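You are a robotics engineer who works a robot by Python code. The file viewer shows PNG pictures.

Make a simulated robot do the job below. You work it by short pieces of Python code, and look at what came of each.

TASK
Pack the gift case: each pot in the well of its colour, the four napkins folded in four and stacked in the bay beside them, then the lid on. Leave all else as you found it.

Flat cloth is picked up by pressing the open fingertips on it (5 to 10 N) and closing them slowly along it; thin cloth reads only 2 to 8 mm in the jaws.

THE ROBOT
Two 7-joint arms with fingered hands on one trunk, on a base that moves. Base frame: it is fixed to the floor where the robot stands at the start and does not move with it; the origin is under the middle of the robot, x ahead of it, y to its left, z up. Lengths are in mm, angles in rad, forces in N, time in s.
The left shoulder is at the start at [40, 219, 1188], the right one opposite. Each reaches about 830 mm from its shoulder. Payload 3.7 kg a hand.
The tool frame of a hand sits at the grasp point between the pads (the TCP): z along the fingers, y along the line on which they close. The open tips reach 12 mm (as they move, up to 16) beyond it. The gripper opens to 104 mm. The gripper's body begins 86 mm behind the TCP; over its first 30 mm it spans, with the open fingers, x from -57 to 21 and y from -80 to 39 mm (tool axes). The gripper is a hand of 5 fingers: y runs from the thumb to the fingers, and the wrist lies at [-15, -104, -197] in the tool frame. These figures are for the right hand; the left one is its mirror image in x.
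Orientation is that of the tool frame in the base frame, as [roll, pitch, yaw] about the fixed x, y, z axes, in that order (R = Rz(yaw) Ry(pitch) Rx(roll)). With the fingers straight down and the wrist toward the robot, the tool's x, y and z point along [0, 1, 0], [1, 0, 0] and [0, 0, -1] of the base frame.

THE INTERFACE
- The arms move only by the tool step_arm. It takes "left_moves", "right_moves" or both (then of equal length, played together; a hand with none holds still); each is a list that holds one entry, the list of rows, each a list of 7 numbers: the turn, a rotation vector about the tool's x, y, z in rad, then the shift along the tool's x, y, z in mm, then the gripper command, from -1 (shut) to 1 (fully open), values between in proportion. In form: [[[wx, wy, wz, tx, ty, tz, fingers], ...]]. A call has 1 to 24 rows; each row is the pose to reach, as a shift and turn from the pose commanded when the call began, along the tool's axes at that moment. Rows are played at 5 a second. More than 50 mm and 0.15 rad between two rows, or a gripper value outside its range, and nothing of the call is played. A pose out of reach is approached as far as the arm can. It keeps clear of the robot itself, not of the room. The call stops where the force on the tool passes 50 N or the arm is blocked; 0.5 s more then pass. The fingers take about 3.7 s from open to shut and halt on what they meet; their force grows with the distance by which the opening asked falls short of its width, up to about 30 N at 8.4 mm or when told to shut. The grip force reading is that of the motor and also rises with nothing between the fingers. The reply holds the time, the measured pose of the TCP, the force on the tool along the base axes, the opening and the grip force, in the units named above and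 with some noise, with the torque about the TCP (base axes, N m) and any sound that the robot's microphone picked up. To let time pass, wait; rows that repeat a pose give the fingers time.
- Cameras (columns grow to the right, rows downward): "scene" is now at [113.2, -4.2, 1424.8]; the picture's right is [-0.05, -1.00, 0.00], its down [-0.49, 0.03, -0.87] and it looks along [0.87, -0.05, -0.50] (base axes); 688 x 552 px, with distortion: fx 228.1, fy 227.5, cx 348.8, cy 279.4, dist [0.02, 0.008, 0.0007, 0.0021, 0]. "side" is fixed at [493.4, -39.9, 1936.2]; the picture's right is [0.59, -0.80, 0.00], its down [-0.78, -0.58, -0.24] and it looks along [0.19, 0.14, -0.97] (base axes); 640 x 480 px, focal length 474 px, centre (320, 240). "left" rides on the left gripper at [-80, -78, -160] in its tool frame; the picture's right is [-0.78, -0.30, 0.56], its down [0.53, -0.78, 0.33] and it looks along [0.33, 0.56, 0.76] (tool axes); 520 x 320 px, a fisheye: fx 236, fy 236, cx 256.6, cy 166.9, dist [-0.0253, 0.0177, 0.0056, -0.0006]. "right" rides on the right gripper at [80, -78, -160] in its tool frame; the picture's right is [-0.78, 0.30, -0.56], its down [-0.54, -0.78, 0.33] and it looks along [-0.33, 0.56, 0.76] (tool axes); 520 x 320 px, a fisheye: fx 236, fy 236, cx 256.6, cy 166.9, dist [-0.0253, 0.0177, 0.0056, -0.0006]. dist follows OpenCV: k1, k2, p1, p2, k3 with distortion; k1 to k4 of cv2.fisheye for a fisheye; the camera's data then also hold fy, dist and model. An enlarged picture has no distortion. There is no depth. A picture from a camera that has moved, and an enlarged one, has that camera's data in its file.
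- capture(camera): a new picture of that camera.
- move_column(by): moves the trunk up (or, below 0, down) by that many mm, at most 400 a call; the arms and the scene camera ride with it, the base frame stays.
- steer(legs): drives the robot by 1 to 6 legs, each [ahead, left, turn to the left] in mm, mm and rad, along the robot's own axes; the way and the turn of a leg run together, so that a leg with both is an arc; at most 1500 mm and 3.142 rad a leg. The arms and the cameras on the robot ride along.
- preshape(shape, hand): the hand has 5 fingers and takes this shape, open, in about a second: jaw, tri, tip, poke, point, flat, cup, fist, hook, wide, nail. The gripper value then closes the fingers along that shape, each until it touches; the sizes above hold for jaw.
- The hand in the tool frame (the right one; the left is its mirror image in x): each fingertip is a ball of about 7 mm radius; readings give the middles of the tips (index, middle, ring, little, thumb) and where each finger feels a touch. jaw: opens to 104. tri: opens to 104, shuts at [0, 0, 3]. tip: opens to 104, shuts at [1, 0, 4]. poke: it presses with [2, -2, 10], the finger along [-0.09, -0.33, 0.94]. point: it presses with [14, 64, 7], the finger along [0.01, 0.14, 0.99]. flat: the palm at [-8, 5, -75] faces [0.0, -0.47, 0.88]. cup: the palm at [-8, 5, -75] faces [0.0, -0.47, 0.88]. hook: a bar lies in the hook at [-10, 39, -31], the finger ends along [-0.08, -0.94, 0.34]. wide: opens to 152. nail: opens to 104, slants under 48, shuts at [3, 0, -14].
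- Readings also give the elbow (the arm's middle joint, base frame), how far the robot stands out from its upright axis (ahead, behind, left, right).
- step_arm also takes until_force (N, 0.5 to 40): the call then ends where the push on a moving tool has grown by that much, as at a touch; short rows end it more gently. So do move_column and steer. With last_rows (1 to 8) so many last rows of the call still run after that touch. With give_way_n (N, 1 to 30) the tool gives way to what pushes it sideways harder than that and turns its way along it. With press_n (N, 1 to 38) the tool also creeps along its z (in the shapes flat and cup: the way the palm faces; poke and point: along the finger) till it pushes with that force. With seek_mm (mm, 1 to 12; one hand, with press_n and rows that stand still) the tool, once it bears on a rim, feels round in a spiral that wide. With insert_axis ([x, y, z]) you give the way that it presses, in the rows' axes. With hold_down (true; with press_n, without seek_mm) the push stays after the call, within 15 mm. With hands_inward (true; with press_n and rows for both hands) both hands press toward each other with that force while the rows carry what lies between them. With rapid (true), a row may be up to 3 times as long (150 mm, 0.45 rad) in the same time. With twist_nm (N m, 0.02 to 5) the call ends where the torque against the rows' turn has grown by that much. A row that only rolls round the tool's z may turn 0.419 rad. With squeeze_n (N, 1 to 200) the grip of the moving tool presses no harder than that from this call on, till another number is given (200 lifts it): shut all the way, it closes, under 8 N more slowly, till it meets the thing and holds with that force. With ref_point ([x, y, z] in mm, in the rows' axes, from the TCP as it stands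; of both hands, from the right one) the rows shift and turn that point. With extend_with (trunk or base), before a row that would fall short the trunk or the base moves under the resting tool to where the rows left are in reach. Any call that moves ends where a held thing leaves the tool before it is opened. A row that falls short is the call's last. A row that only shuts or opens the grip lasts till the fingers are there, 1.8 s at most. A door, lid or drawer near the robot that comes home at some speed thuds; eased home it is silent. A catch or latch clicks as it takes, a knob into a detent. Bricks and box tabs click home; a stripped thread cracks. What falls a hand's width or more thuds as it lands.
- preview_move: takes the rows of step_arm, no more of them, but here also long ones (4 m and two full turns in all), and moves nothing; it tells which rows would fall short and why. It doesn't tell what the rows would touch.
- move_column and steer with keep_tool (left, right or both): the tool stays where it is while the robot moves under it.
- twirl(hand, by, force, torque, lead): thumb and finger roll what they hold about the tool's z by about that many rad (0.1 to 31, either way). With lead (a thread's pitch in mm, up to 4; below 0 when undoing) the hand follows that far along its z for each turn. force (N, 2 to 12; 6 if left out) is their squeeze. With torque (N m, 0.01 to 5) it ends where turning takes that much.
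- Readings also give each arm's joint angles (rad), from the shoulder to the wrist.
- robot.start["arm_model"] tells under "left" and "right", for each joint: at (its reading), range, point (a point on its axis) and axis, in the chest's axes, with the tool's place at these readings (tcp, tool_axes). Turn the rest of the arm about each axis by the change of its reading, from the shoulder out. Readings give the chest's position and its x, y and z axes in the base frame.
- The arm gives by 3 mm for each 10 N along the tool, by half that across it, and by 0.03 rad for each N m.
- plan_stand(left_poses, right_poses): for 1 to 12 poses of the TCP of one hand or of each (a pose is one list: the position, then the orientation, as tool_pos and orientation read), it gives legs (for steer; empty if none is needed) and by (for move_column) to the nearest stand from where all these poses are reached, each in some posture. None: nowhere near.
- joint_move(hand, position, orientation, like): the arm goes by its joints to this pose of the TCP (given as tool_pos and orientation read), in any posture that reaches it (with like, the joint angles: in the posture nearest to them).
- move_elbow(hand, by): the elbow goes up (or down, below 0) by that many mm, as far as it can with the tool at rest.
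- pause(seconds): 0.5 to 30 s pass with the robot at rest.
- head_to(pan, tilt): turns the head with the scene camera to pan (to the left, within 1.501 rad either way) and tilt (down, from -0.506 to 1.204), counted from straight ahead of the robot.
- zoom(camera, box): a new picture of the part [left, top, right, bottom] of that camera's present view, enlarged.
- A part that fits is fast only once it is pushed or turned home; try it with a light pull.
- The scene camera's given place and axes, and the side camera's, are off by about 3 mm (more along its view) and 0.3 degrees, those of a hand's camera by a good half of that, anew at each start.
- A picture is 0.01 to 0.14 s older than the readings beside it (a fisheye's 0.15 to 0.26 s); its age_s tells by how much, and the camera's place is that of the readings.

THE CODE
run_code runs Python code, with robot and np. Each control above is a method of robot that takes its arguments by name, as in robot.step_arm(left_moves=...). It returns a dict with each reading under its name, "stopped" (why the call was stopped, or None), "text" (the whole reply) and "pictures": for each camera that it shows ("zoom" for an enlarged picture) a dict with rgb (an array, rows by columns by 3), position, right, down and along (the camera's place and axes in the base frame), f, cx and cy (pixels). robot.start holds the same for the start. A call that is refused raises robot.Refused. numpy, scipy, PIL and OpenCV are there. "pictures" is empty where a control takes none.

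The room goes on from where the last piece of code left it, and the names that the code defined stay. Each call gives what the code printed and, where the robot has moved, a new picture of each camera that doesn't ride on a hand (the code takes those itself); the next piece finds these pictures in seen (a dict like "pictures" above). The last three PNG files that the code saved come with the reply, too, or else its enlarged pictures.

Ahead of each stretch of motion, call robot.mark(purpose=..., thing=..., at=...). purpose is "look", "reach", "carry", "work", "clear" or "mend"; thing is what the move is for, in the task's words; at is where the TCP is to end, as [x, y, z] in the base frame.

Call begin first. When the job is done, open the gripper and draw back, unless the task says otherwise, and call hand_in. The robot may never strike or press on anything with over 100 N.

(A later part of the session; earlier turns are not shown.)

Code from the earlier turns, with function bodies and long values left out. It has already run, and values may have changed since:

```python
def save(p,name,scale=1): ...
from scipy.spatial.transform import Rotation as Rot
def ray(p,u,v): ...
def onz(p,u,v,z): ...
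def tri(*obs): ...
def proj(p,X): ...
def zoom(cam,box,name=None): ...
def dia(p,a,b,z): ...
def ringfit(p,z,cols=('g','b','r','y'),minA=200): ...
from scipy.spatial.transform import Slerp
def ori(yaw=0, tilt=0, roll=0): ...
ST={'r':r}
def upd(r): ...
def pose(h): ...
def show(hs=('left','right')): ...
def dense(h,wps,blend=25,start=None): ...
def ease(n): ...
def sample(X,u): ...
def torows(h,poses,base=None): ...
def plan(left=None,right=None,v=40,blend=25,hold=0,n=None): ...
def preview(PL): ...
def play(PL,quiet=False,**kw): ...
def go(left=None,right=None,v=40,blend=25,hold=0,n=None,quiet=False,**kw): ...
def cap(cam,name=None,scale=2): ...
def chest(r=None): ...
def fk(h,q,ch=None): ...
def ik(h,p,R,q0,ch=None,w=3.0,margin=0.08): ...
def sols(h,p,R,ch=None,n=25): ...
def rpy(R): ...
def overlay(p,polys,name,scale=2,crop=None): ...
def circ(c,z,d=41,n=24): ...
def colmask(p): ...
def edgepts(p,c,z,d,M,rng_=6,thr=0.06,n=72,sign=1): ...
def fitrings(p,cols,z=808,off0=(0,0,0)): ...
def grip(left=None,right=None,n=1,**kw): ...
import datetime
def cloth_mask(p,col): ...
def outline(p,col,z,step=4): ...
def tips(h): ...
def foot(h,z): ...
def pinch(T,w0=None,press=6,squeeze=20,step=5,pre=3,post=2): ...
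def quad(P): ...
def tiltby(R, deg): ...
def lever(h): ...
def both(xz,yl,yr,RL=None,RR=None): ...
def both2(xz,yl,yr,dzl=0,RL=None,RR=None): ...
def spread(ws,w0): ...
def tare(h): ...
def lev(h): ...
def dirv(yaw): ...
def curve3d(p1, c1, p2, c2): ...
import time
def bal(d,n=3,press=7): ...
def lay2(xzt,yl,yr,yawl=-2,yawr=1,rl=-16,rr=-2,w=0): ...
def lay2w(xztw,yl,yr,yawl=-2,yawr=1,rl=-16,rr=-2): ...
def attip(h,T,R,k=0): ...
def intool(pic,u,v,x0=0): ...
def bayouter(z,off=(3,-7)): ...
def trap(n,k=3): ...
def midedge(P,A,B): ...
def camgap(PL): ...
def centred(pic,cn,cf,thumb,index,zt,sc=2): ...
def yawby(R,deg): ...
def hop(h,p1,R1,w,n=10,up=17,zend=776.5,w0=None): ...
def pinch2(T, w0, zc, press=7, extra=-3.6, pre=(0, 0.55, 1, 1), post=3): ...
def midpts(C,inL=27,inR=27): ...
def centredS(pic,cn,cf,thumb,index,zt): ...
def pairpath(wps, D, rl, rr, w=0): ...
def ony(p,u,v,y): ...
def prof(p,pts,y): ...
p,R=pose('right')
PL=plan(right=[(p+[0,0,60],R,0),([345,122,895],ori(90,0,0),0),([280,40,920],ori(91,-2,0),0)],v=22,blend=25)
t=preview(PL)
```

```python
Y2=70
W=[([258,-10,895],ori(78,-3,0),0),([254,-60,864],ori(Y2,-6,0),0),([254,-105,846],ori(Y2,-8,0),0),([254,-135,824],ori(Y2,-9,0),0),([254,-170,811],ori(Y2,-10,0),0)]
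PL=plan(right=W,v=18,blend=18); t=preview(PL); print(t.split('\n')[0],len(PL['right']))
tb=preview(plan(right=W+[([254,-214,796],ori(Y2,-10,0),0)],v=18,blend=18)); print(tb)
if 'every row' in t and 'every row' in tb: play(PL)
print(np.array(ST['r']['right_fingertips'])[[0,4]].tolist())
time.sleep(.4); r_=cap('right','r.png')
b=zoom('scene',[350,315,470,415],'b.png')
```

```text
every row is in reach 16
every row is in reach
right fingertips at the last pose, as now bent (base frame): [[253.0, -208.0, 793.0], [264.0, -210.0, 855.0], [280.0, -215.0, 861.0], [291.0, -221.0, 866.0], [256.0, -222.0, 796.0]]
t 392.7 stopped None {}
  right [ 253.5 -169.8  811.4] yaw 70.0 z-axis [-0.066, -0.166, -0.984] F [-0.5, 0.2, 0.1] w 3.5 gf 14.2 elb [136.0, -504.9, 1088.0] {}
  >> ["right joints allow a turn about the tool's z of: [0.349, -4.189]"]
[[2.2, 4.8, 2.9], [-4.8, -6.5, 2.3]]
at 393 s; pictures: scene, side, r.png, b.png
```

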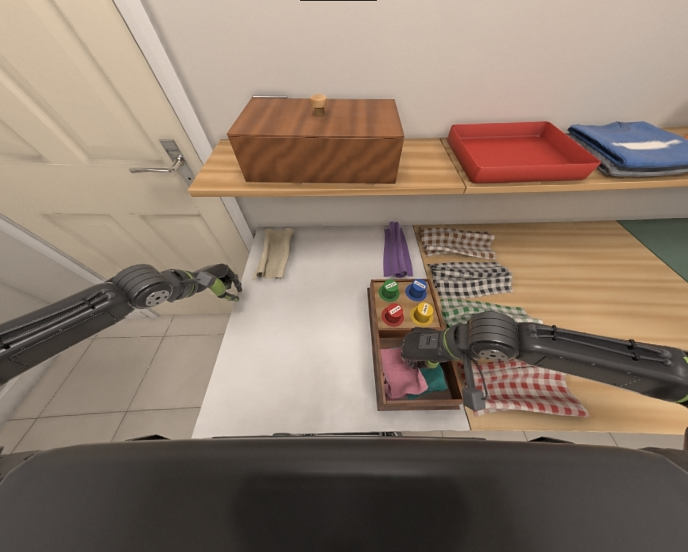

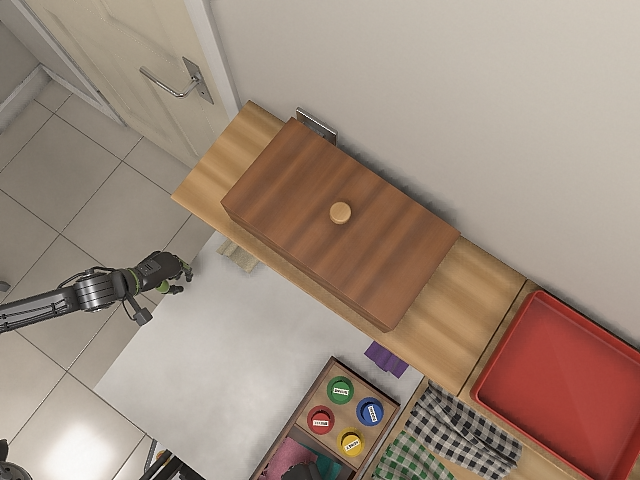

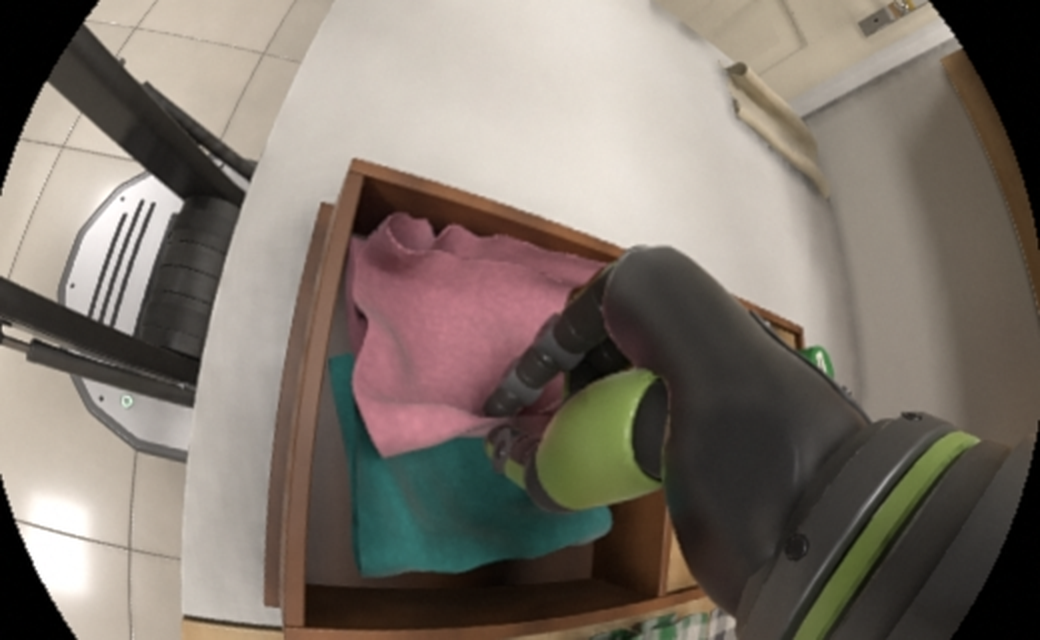

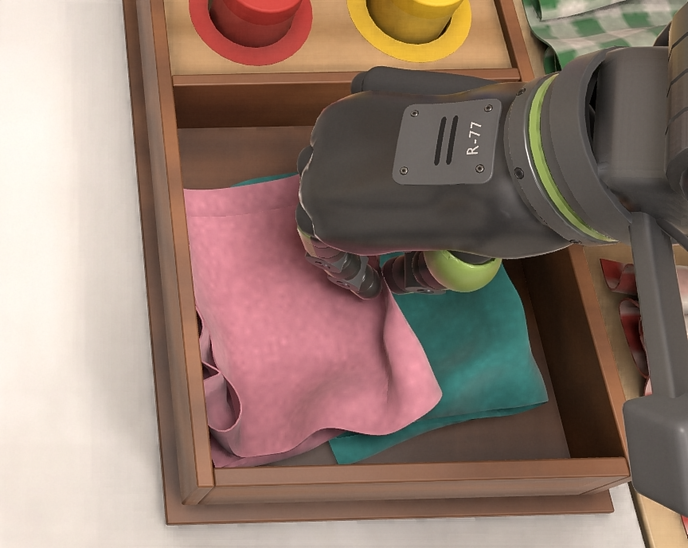

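```python
PL=plan(right=[([260,-195,803],ori(Y2,-10,0),0),([263,-214,797],ori(Y2,-10,0),0)],v=12,blend=10)
t=preview(PL); print(t.split('\n')[0],len(PL['right']))
if 'every row' in t: play(PL,until_force=4)
print(np.array(ST['r']['right_fingertips'])[[0,4]].tolist())
time.sleep(.4); r_=cap('right','r.png')
b=zoom('scene',[350,315,470,415],'b.png'); s=zoom('side',[250,410,345,480],'s.png')
```

```text
every row is in reach 6
t 395.0 stopped None {}
  right [ 262.4 -214.1  796.9] yaw 70.0 z-axis [-0.058, -0.165, -0.985] F [-0.2, 0.1, 0.0] w 3.5 gf 14.1 elb [111.0, -518.9, 1112.9] {}
  >> ["right joints allow a turn about the tool's z of: [2.618, -4.014]"]
[[2.2, 4.8, 2.9], [-4.8, -6.5, 2.3]]
at 395 s; pictures: scene, side, r.png, b.png, s.png
```

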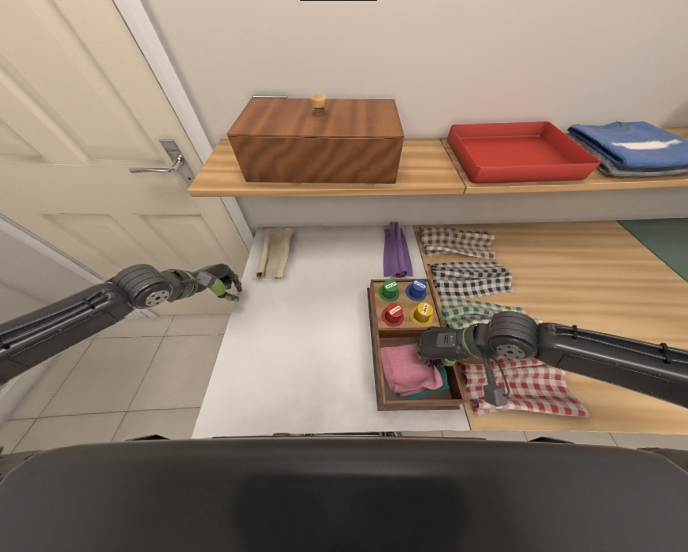

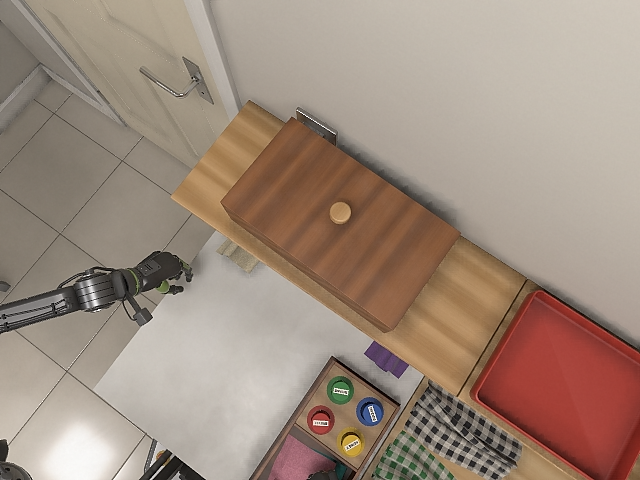

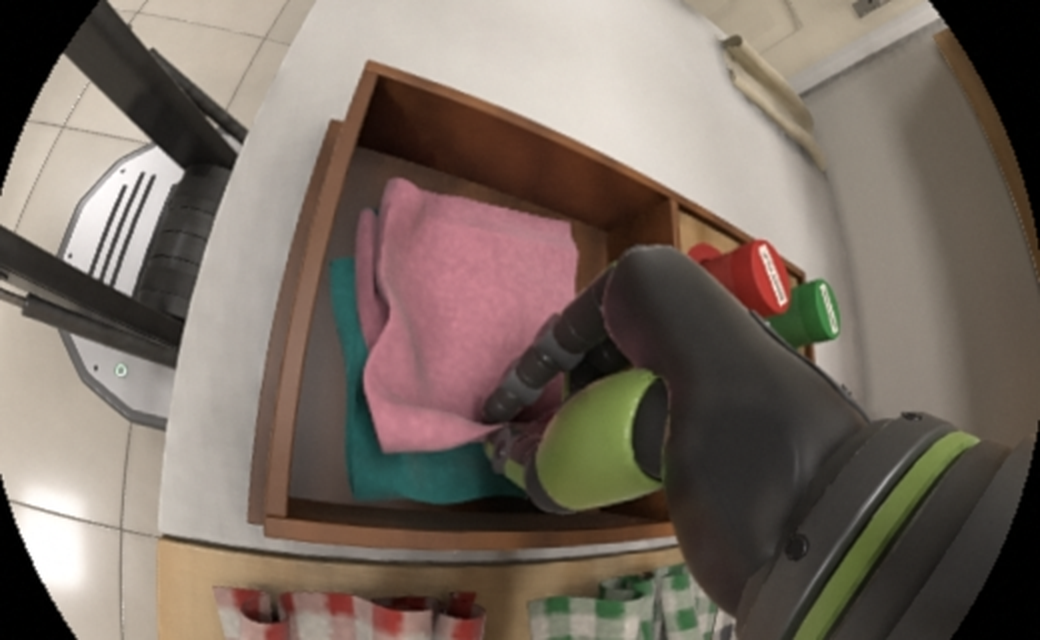

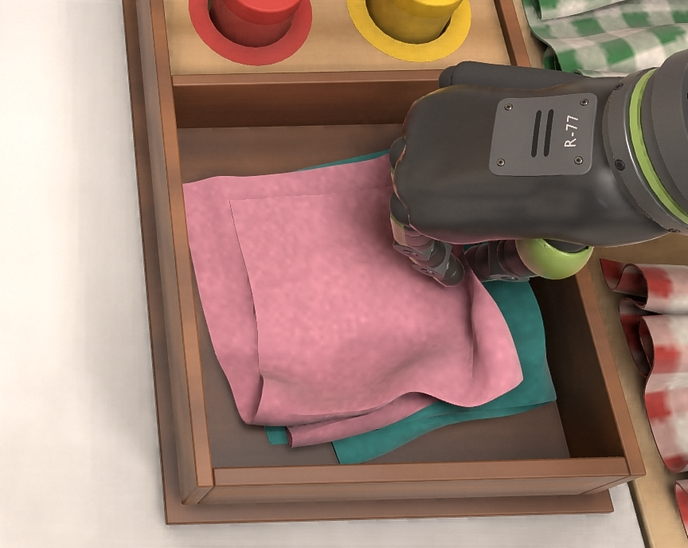

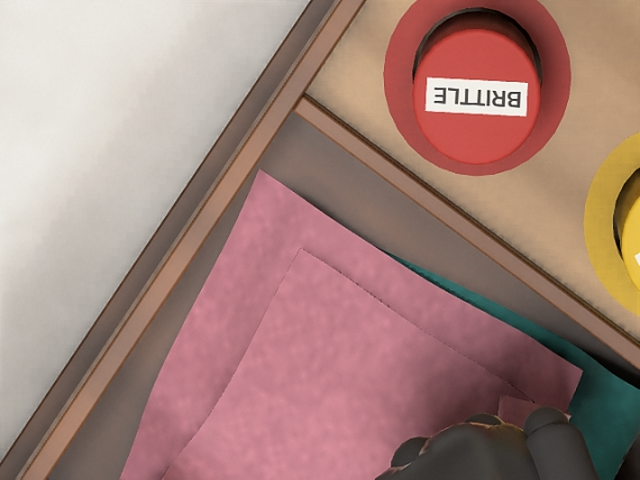

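```python
robot.mark(purpose='clear',thing='pink napkin',at=[262,-226,870])
rows=[(263,-214,797,-9,14),(263,-215,797,-9,14),(262,-217,799,-10,14),(261,-221,803,-12,14),(260,-226,809,-14,14),(259,-230,817,-15,14),(259,-231,830,-15,14),(262,-229,850,-14,14),(268,-224,868,-12,14),(272,-220,876,-10,14)]
PL={'right':[(np.array([x,y,z],float),ori(Y2,t,0),w) for x,y,z,t,w in rows]}
t=preview(PL); print(t.split('\n')[0],len(PL['right']))
if 'every row' in t: play(PL,until_force=5)
time.sleep(.4); r_=cap('right','r.png')
b=zoom('scene',[350,315,470,415],'b.png'); lz=zoom('left',[195,35,335,175],'l.png')
```

```text
every row is in reach 10
t 399.5 stopped None {}
  right [ 272.3 -220.1  876.9] yaw 70.0 z-axis [-0.056, -0.161, -0.985] F [0.1, 0.0, 0.1] w 14.5 gf 0.0 elb [99.3, -528.1, 1147.0] {}
  >> ["right joints allow a turn about the tool's z of: [0.175, -3.84]"]
at 399 s; pictures: scene, side, r.png, b.png, l.png
```

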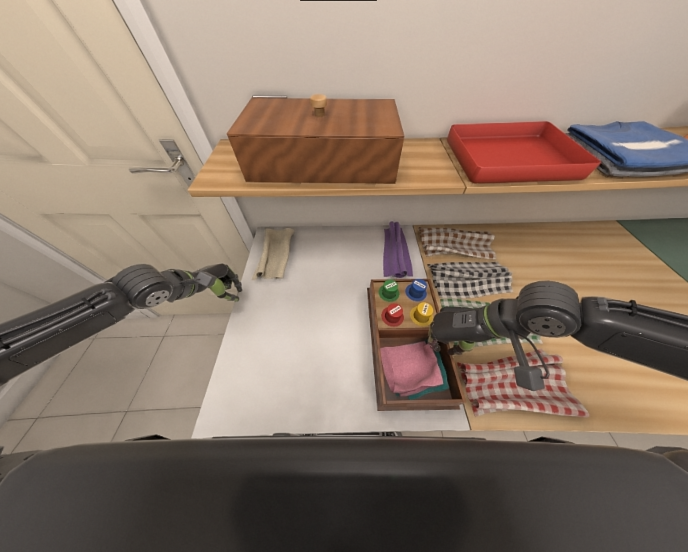

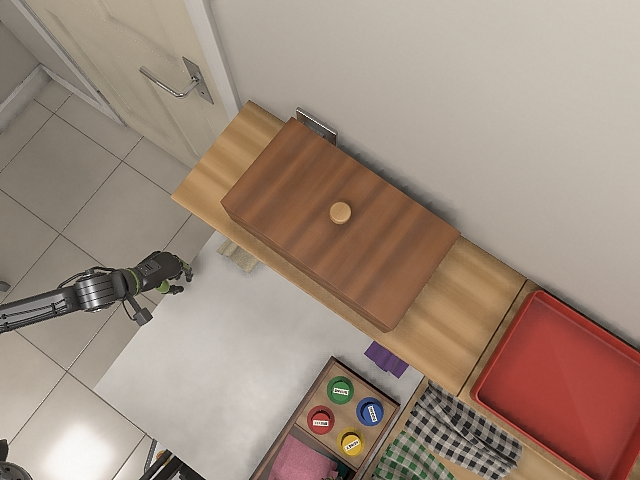

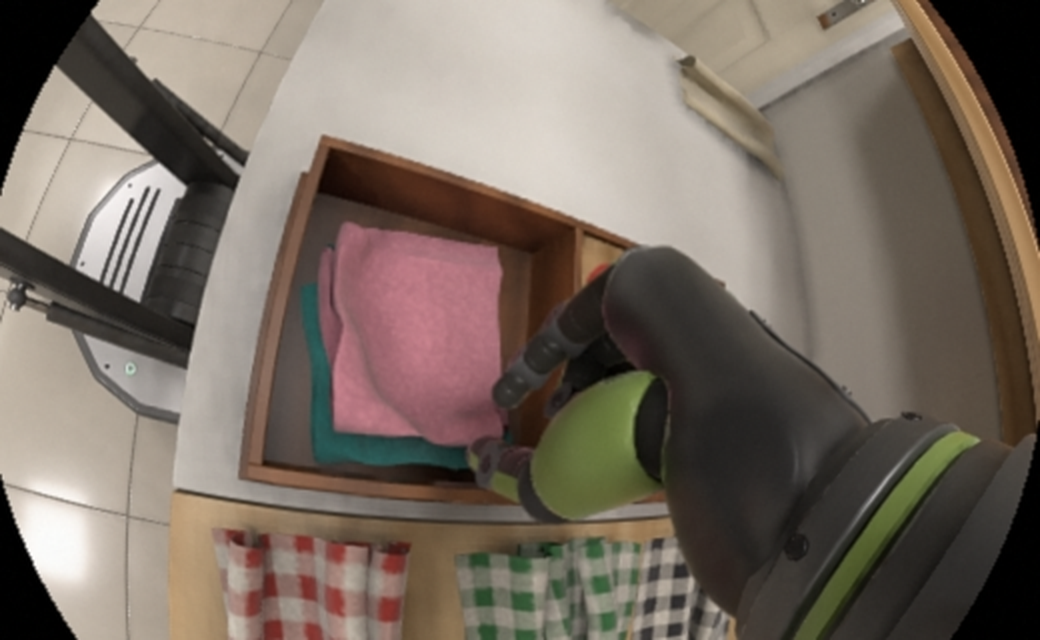

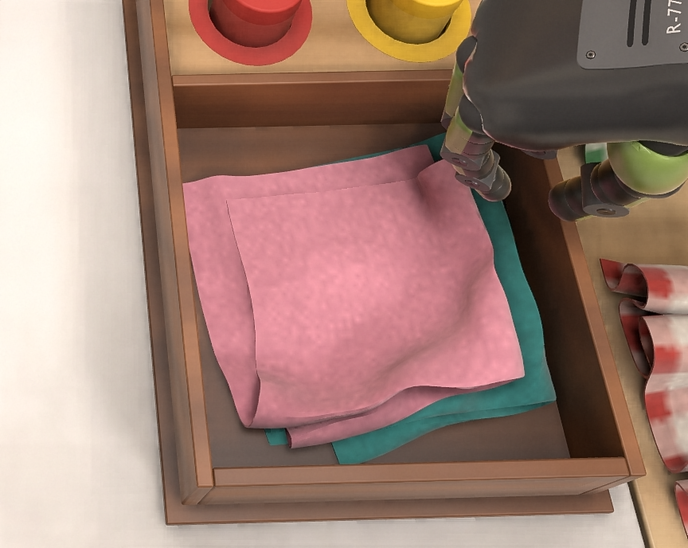

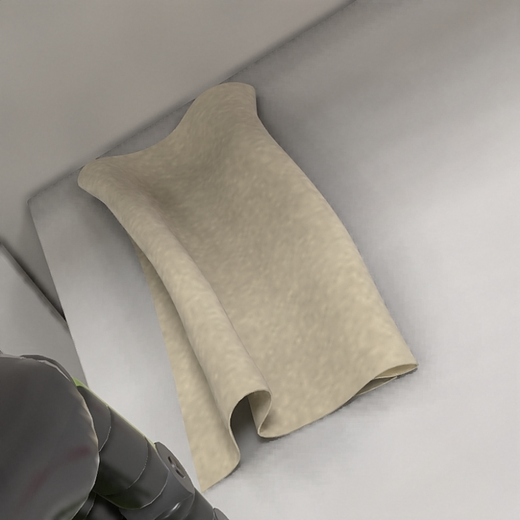

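```python
s=zoom('side',[250,410,345,480],'s.png')
rz=zoom('right',[140,100,280,240],'r.png')
import copy
rr=copy.copy(r_); rr['position']=np.array(r_['position'])-[3,-6,5]
for nm,pb,pr_ in [('pink near fold',(523,377),(333,432)),('teal near fold',(556,400),(316,463)),('pink far corner',(183,183),(497,246)),('top tube end',(250,427),(345,222)),('bot tube end',(291,447),(322,253))]:
    print(nm,tri((b,*pb),(rr,pr_[0]/2,pr_[1]/2)))
zp=zoom('scene',[245,215,340,291],'zp.png')
print('beige nl',onz(zp,47,468,755).round(1),'flap edge',onz(zp,75,405,755).round(1),onz(zp,110,325,755).round(1),'loop base',onz(zp,90,460,755).round(1),'right fold',onz(zp,274,456,756).round(1))
print('left cam nl',onz(lz,203,490,760).round(1),'edge',onz(lz,185,420,760).round(1),onz(lz,165,340,760).round(1),'base',onz(lz,236,465,760).round(1))
```

```text
pink near fold (array([ 213.03, -227.47,  787.95]), array([0.05, 0.05]))
teal near fold (array([ 207.34, -246.35,  771.24]), array([0.69, 0.69]))
pink far corner (array([303.9 , -84.98, 773.78]), array([0.93, 0.93]))
top tube end (array([ 195.16, -105.06,  780.6 ]), array([1.35, 1.35]))
bot tube end (array([ 187.83, -124.21,  770.48]), array([0.41, 0.41]))
beige nl [546.  334.4 755. ] flap edge [583.8 330.2 755. ] [635.  324.8 755. ] loop base [550.7 315.1 755. ] right fold [552.5 227.4 756. ]
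left cam nl [543.8 331.1 760. ] edge [583.3 327.8 760. ] [635.2 323.1 760. ] base [547.8 313.8 760. ]
at 399 s; pictures: s.png, r.png, zp.png
```

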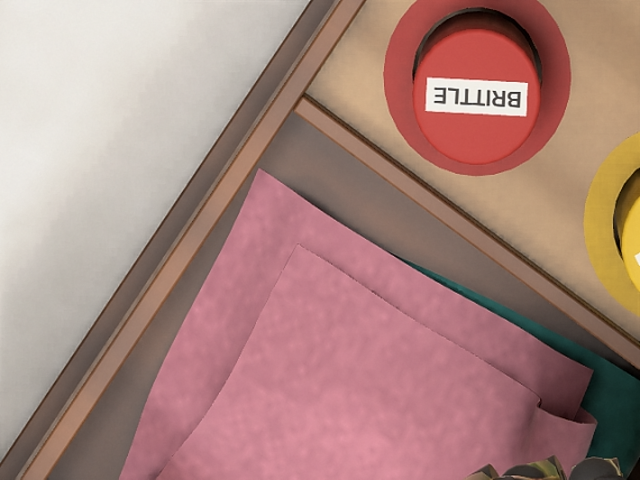

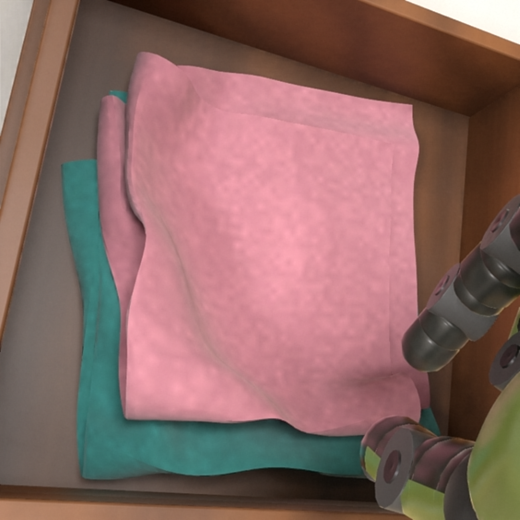

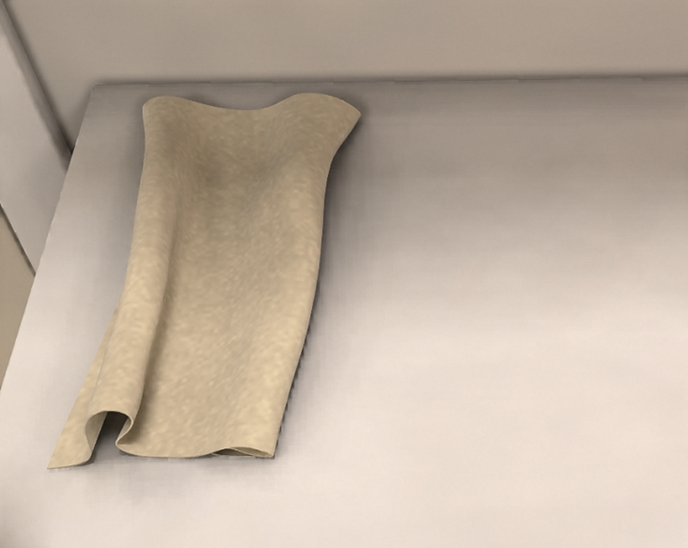

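```python
print('flat mid',onz(zp,135,455,755).round(1),onz(zp,213,452,755).round(1), 'left cam',onz(lz,262,437,760).round(1),onz(lz,343,405,760).round(1))
robot.mark(purpose='reach',thing='beige napkin',at=[585,276,772])
Rp=ori(0,0,-3)
PL=plan(left=[([545,285,828],ori(0,0,-6),14),([585,277,806],Rp,14),([585,277,776],Rp,14)],v=34,blend=18)
t=preview(PL); print(t.split('\n')[0],len(PL['left']))
PL2=plan(left=[([545,285,828],ori(0,0,-6),14),([585,277,806],Rp,14),([585,277,772],Rp,14),([420,235,772],Rp,14),([228,215,772],Rp,14)],v=38,blend=5)
t2=preview(PL2); print(t2)
if 'every row' in t and 'every row' in t2: play(PL)
time.sleep(.3); l=cap('left'); overlay(l,[foot('left',760)],'l.png')
```

```text
flat mid [553.7 294.3 755. ] [555.5 257.3 755. ] left cam [554.8 298.7 760. ] [550.6 261.9 760. ]
every row is in reach 7
every row is in reach
left fingertips at the last pose, as now bent (base frame): [[243.0, 214.0, 767.0], [225.0, 225.0, 818.0], [222.0, 243.0, 825.0], [221.0, 255.0, 830.0], [214.0, 215.0, 768.0]]
t 401.9 stopped None {}
  left [585.8 277.7 776. ] yaw -0.0 z-axis [0.005, -0.058, -0.998] F [-0.2, 0.0, 0.2] w 14.5 gf 0.1 elb [209.0, 416.1, 1006.0] {}
  >> ["left joints allow a turn about the tool's z of: [1.396, -1.92]"]
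at 402 s; pictures: scene, side, l.png
```

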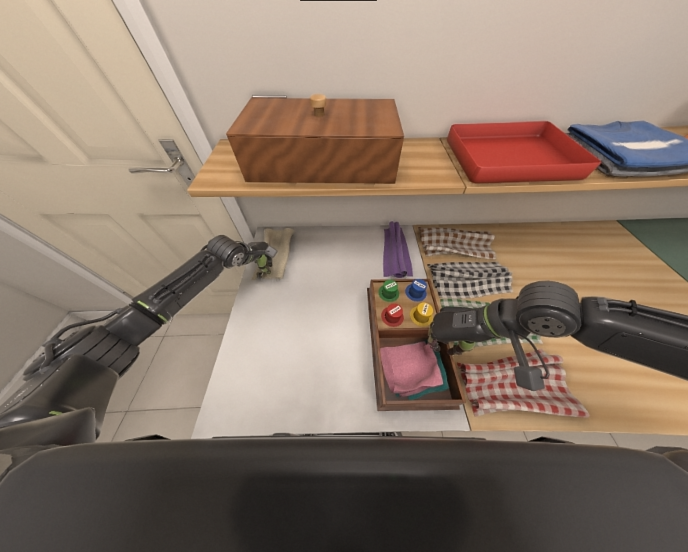

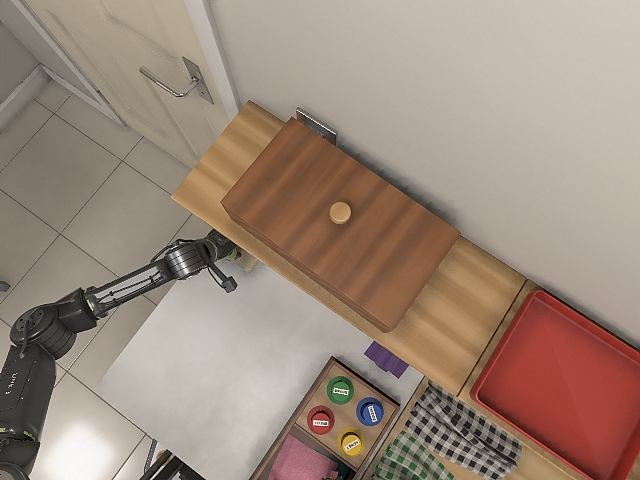

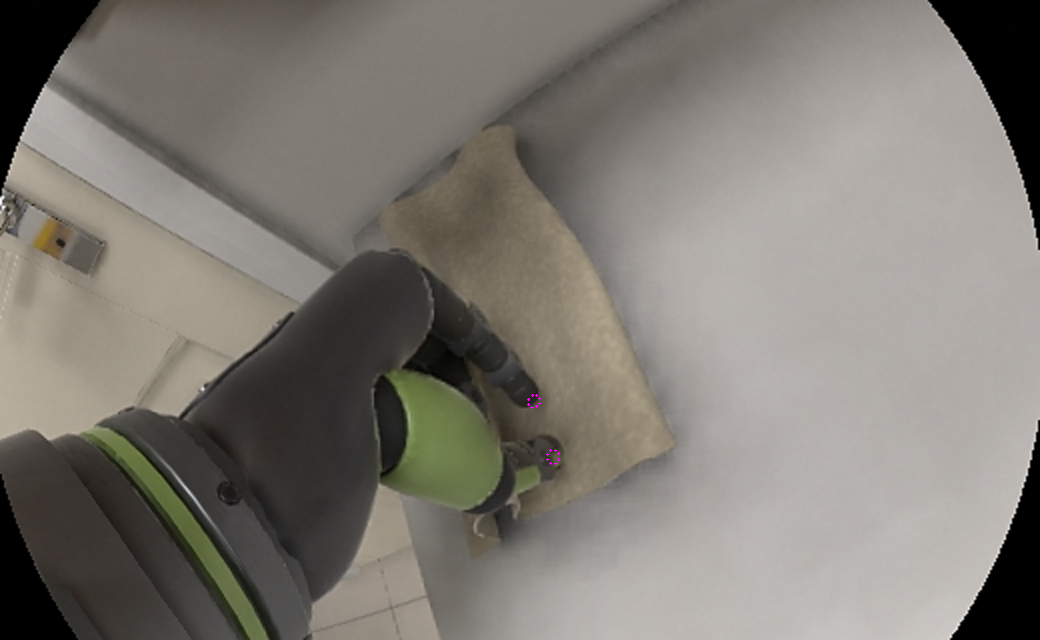

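```python
robot.mark(purpose='carry',thing='beige napkin',at=[228,215,771])
p0=np.array([585.8,284,771.]); pm=np.array([440,240,770.7]); p1=np.array([228,215,770.5])
def bez(u): return (1-u)**2*p0+2*u*(1-u)*pm+u*u*p1
PL={'left':[(p0+[0,0,4.5],Rp,14),(p0,Rp,14),(p0,Rp,14)]+[(bez(u),Rp,14) for u in trap(21)]}
play(PL,press_n=5)
a=zoom('scene',[215,275,365,395],'a.png'); time.sleep(.3); l=cap('left','l.png')
s=zoom('side',[100,250,300,400],'s.png')
```

```text
t 407.2 stopped None {}
  left [228.2 214.1 769.9] yaw 0.1 z-axis [0.008, -0.044, -0.999] F [0.9, -0.2, 5.1] w 10.1 gf 0.1 elb [3.8, 496.1, 1038.2] {}
  >> ["left joints allow a turn about the tool's z of: [0.873, -1.571]"]
at 407 s; pictures: scene, side, a.png, l.png, s.png
```

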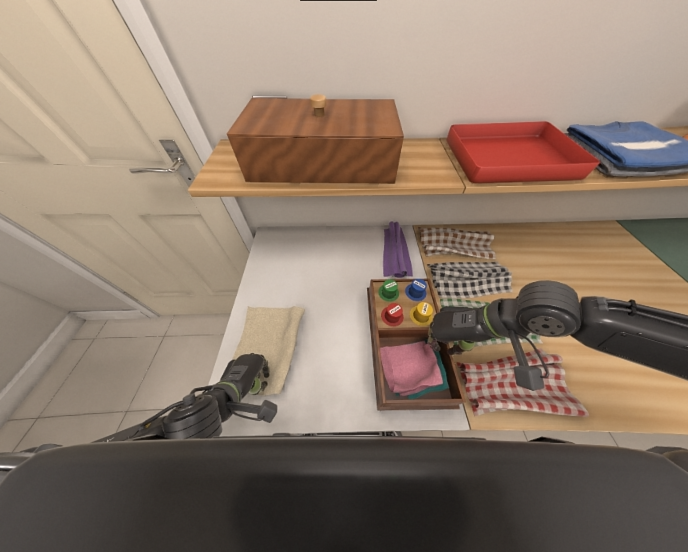

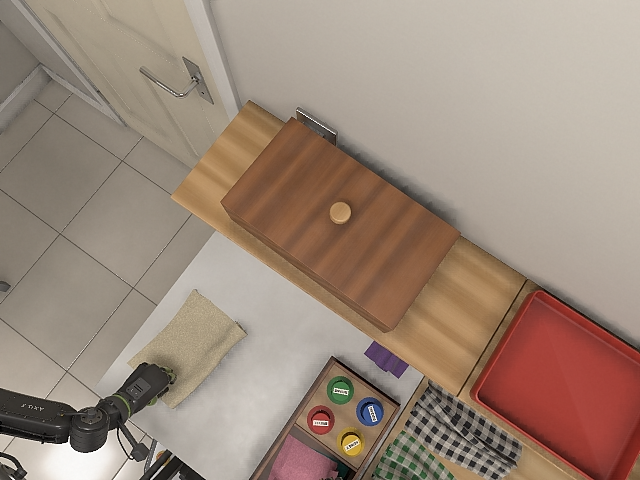

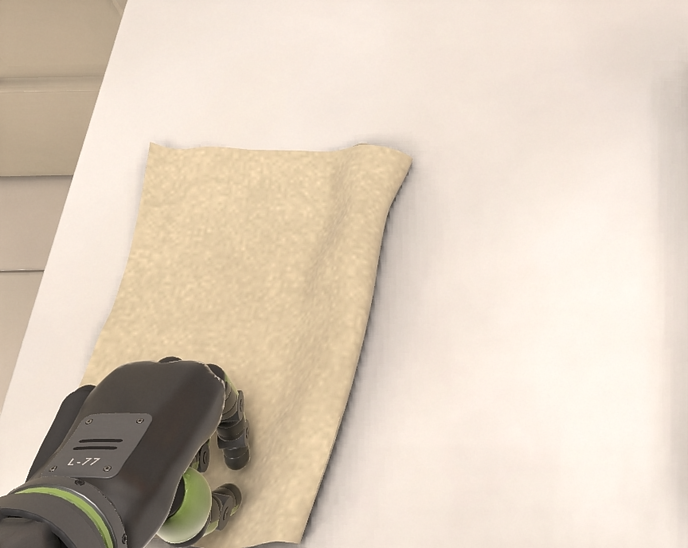

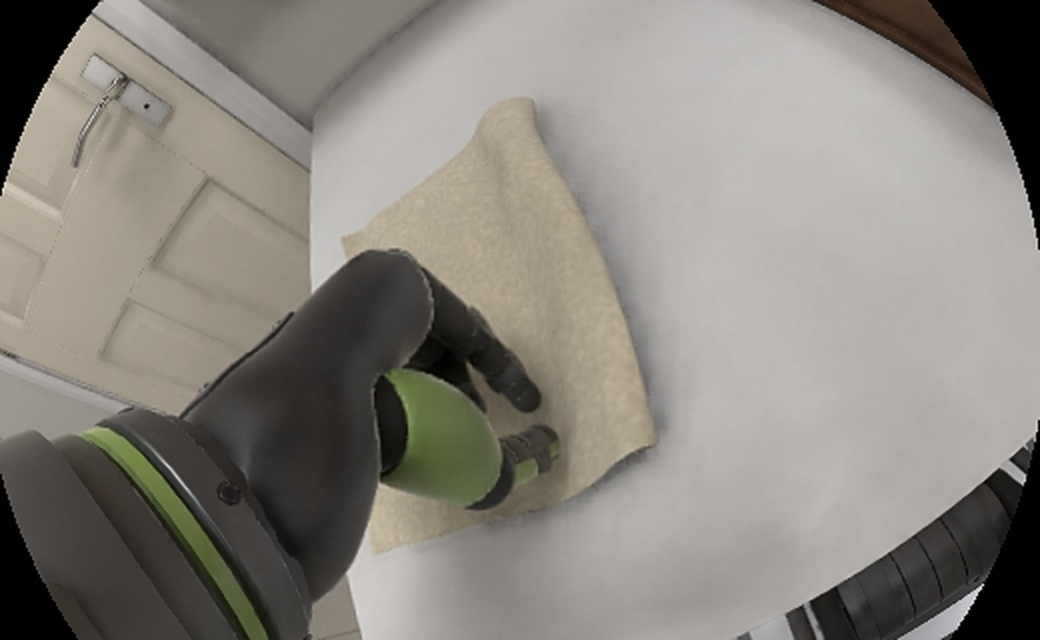

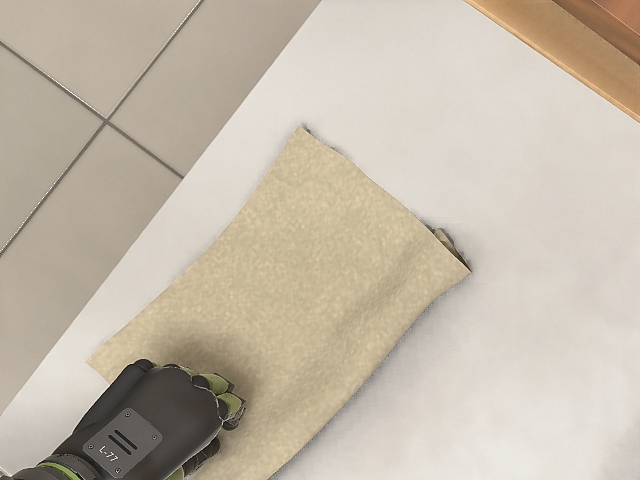

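```python
z1=zoom('side',[215,305,265,343],'z1.png')
z2=zoom('left',[280,195,345,260],'z2.png')
z3=zoom('scene',[275,296,315,328],'z3.png')
```

```text
at 407 s; pictures: z1.png, z2.png, z3.png
```

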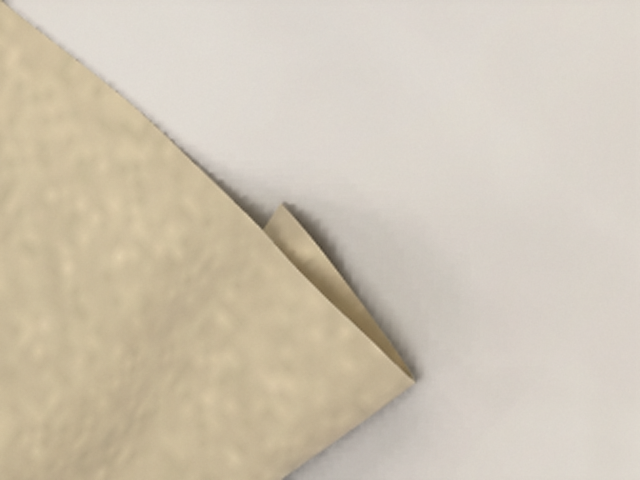

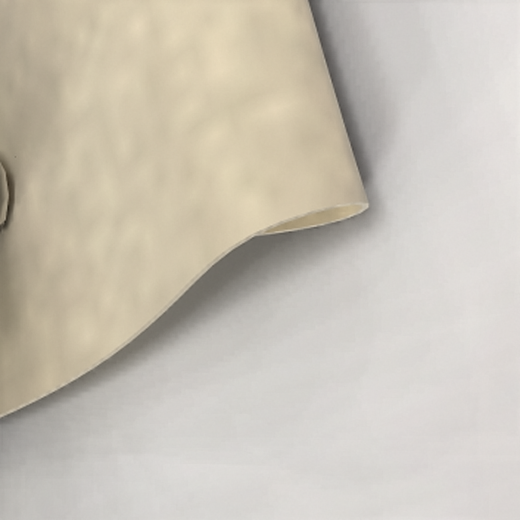

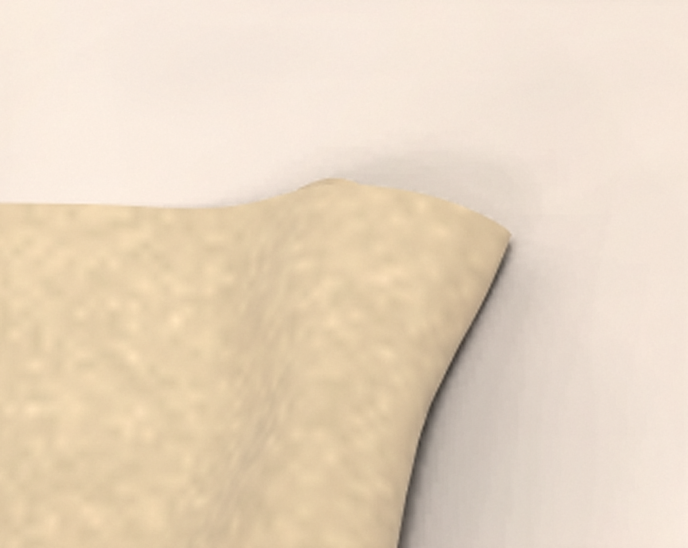

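```python
r_=cap('right')
uv=proj(r_,np.array([[200,155,760.],[440,160,760.]])); print(uv)
c=uv.mean(0); w=abs(uv[0,0]-uv[1,0])/2+20
rz=zoom('right',[c[0]-w,max(0,c[1]-w*0.6),c[0]+w,max(0,c[1]-w*0.6)+w*1.2],'r.png')
lz=zoom('left',[235,35,345,235],'l.png')
```

```text
[[210.71   0.27]
 [309.76  47.74]]
at 407 s; pictures: r.png, l.png
```

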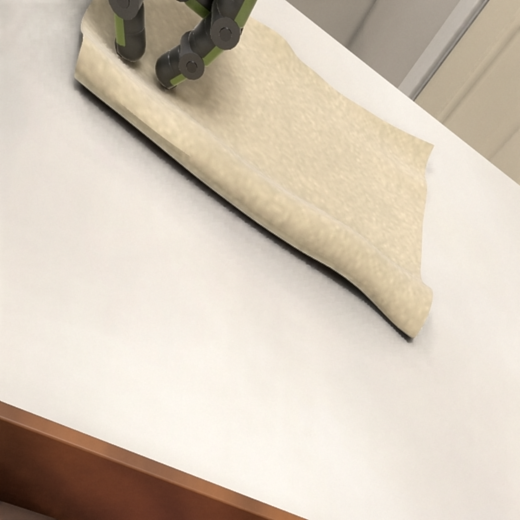

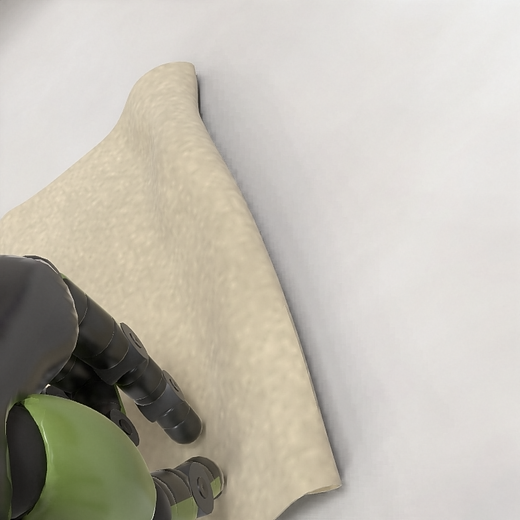

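```python
for v in [(287,303),(303,355),(317,405),(333,465)]: print('L1 edge',onz(lz,*v,760).round(1))
for v in [(85,88),(150,142),(210,190),(300,256)]: print('right cam edge',onz(rz,*v,760).round(1))
print('scene fold',[onz(a,*v,764).round(1).tolist() for v in [(302,543),(330,462),(360,360),(385,220)]])
e=onz(lz,310,380,760); print(e)
RRi=ori(22,-12,24); ti_r=np.array([-0.3,15,4.3])
tgt=np.array([e[0],e[1]-8-9,773.]); tr_=tgt-RRi@ti_r; print(tr_)
pl_,Rl_=pose('left')
PL=plan(left=[(pl_+[0,1.5,0.3],ori(0,0,-24),14)],
        right=[([280,-120,885],ori(55,-10,5),14),([262,50,850],ori(28,-12,20),14),(tr_+[0,-14,28],RRi,14),(tr_,RRi,14)],v=40,blend=22)
n=len(PL['right']); S=Slerp([0,1],Rot.from_matrix([Rl_,ori(0,0,-24)]))
PL['left']=[(pl_+np.array([0,1.5,0.3])*u,S(u).as_matrix(),14) for u in np.clip(np.arange(1,n+1)/8,0,1)]
t=preview(PL); print(t,n,camgap(PL))
```

```text
L1 edge [264.9 155.6 760. ]
L1 edge [242.2 159.9 760. ]
L1 edge [222.9 163.9 760. ]
L1 edge [202.2 168.5 760. ]
right cam edge [201.6 160.5 760. ]
right cam edge [239.5 152.5 760. ]
right cam edge [277.3 145.8 760. ]
right cam edge [339.8 139.1 760. ]
scene fold [[192.7, 168.3, 764.0], [234.2, 159.7, 764.0], [291.9, 150.9, 764.0], [382.5, 147.6, 764.0]]
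[232.26 161.94 760.  ]
[219.99 138.39 780.08]
every row is in reach
left fingertips at the last pose, as now bent (base frame): [[239.0, 213.0, 764.0], [224.0, 243.0, 809.0], [221.0, 262.0, 809.0], [220.0, 274.0, 810.0], [217.0, 214.0, 765.0]]
right fingertips at the last pose, as now bent (base frame): [[232.0, 145.0, 773.0], [234.0, 116.0, 819.0], [239.0, 97.0, 820.0], [243.0, 84.0, 822.0], [206.0, 134.0, 780.0]] 12 [391. 366. 333. 301. 271. 243. 216. 190. 155. 119.  95.  85.]
at 407 s; pictures: scene, side
```

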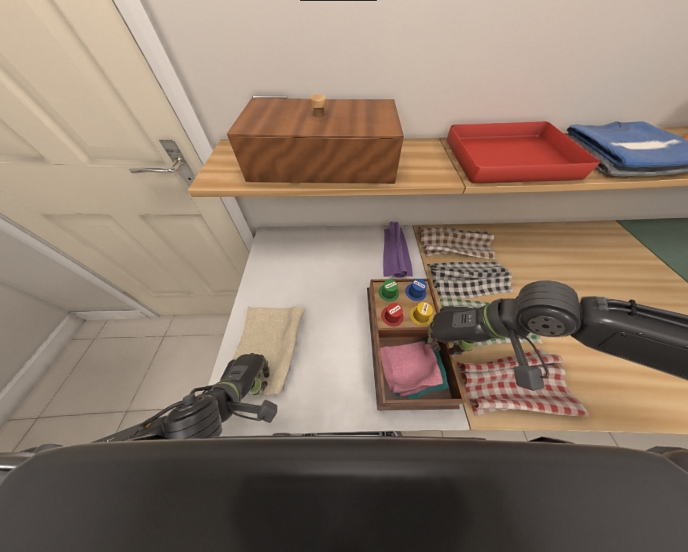

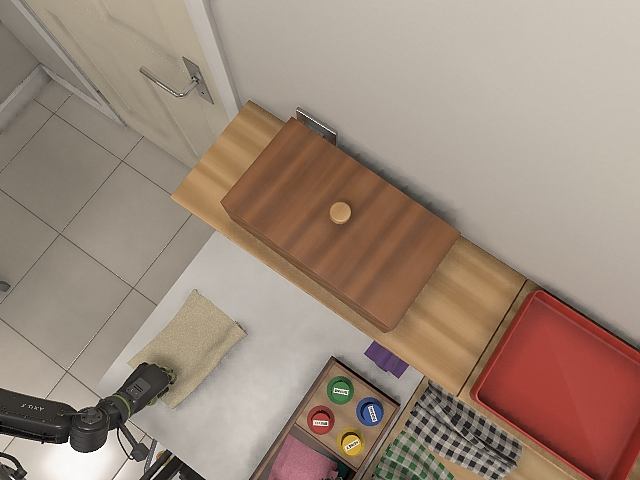

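```python
print(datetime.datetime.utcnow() if hasattr(datetime,'datetime') else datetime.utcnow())
p=zoom('scene',[240,280,380,392],'a.png')
p2=cap('scene','b.png')
p3=cap('side','c.png')
```

```text
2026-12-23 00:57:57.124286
at 407 s; pictures: a.png, b.png, c.png
```

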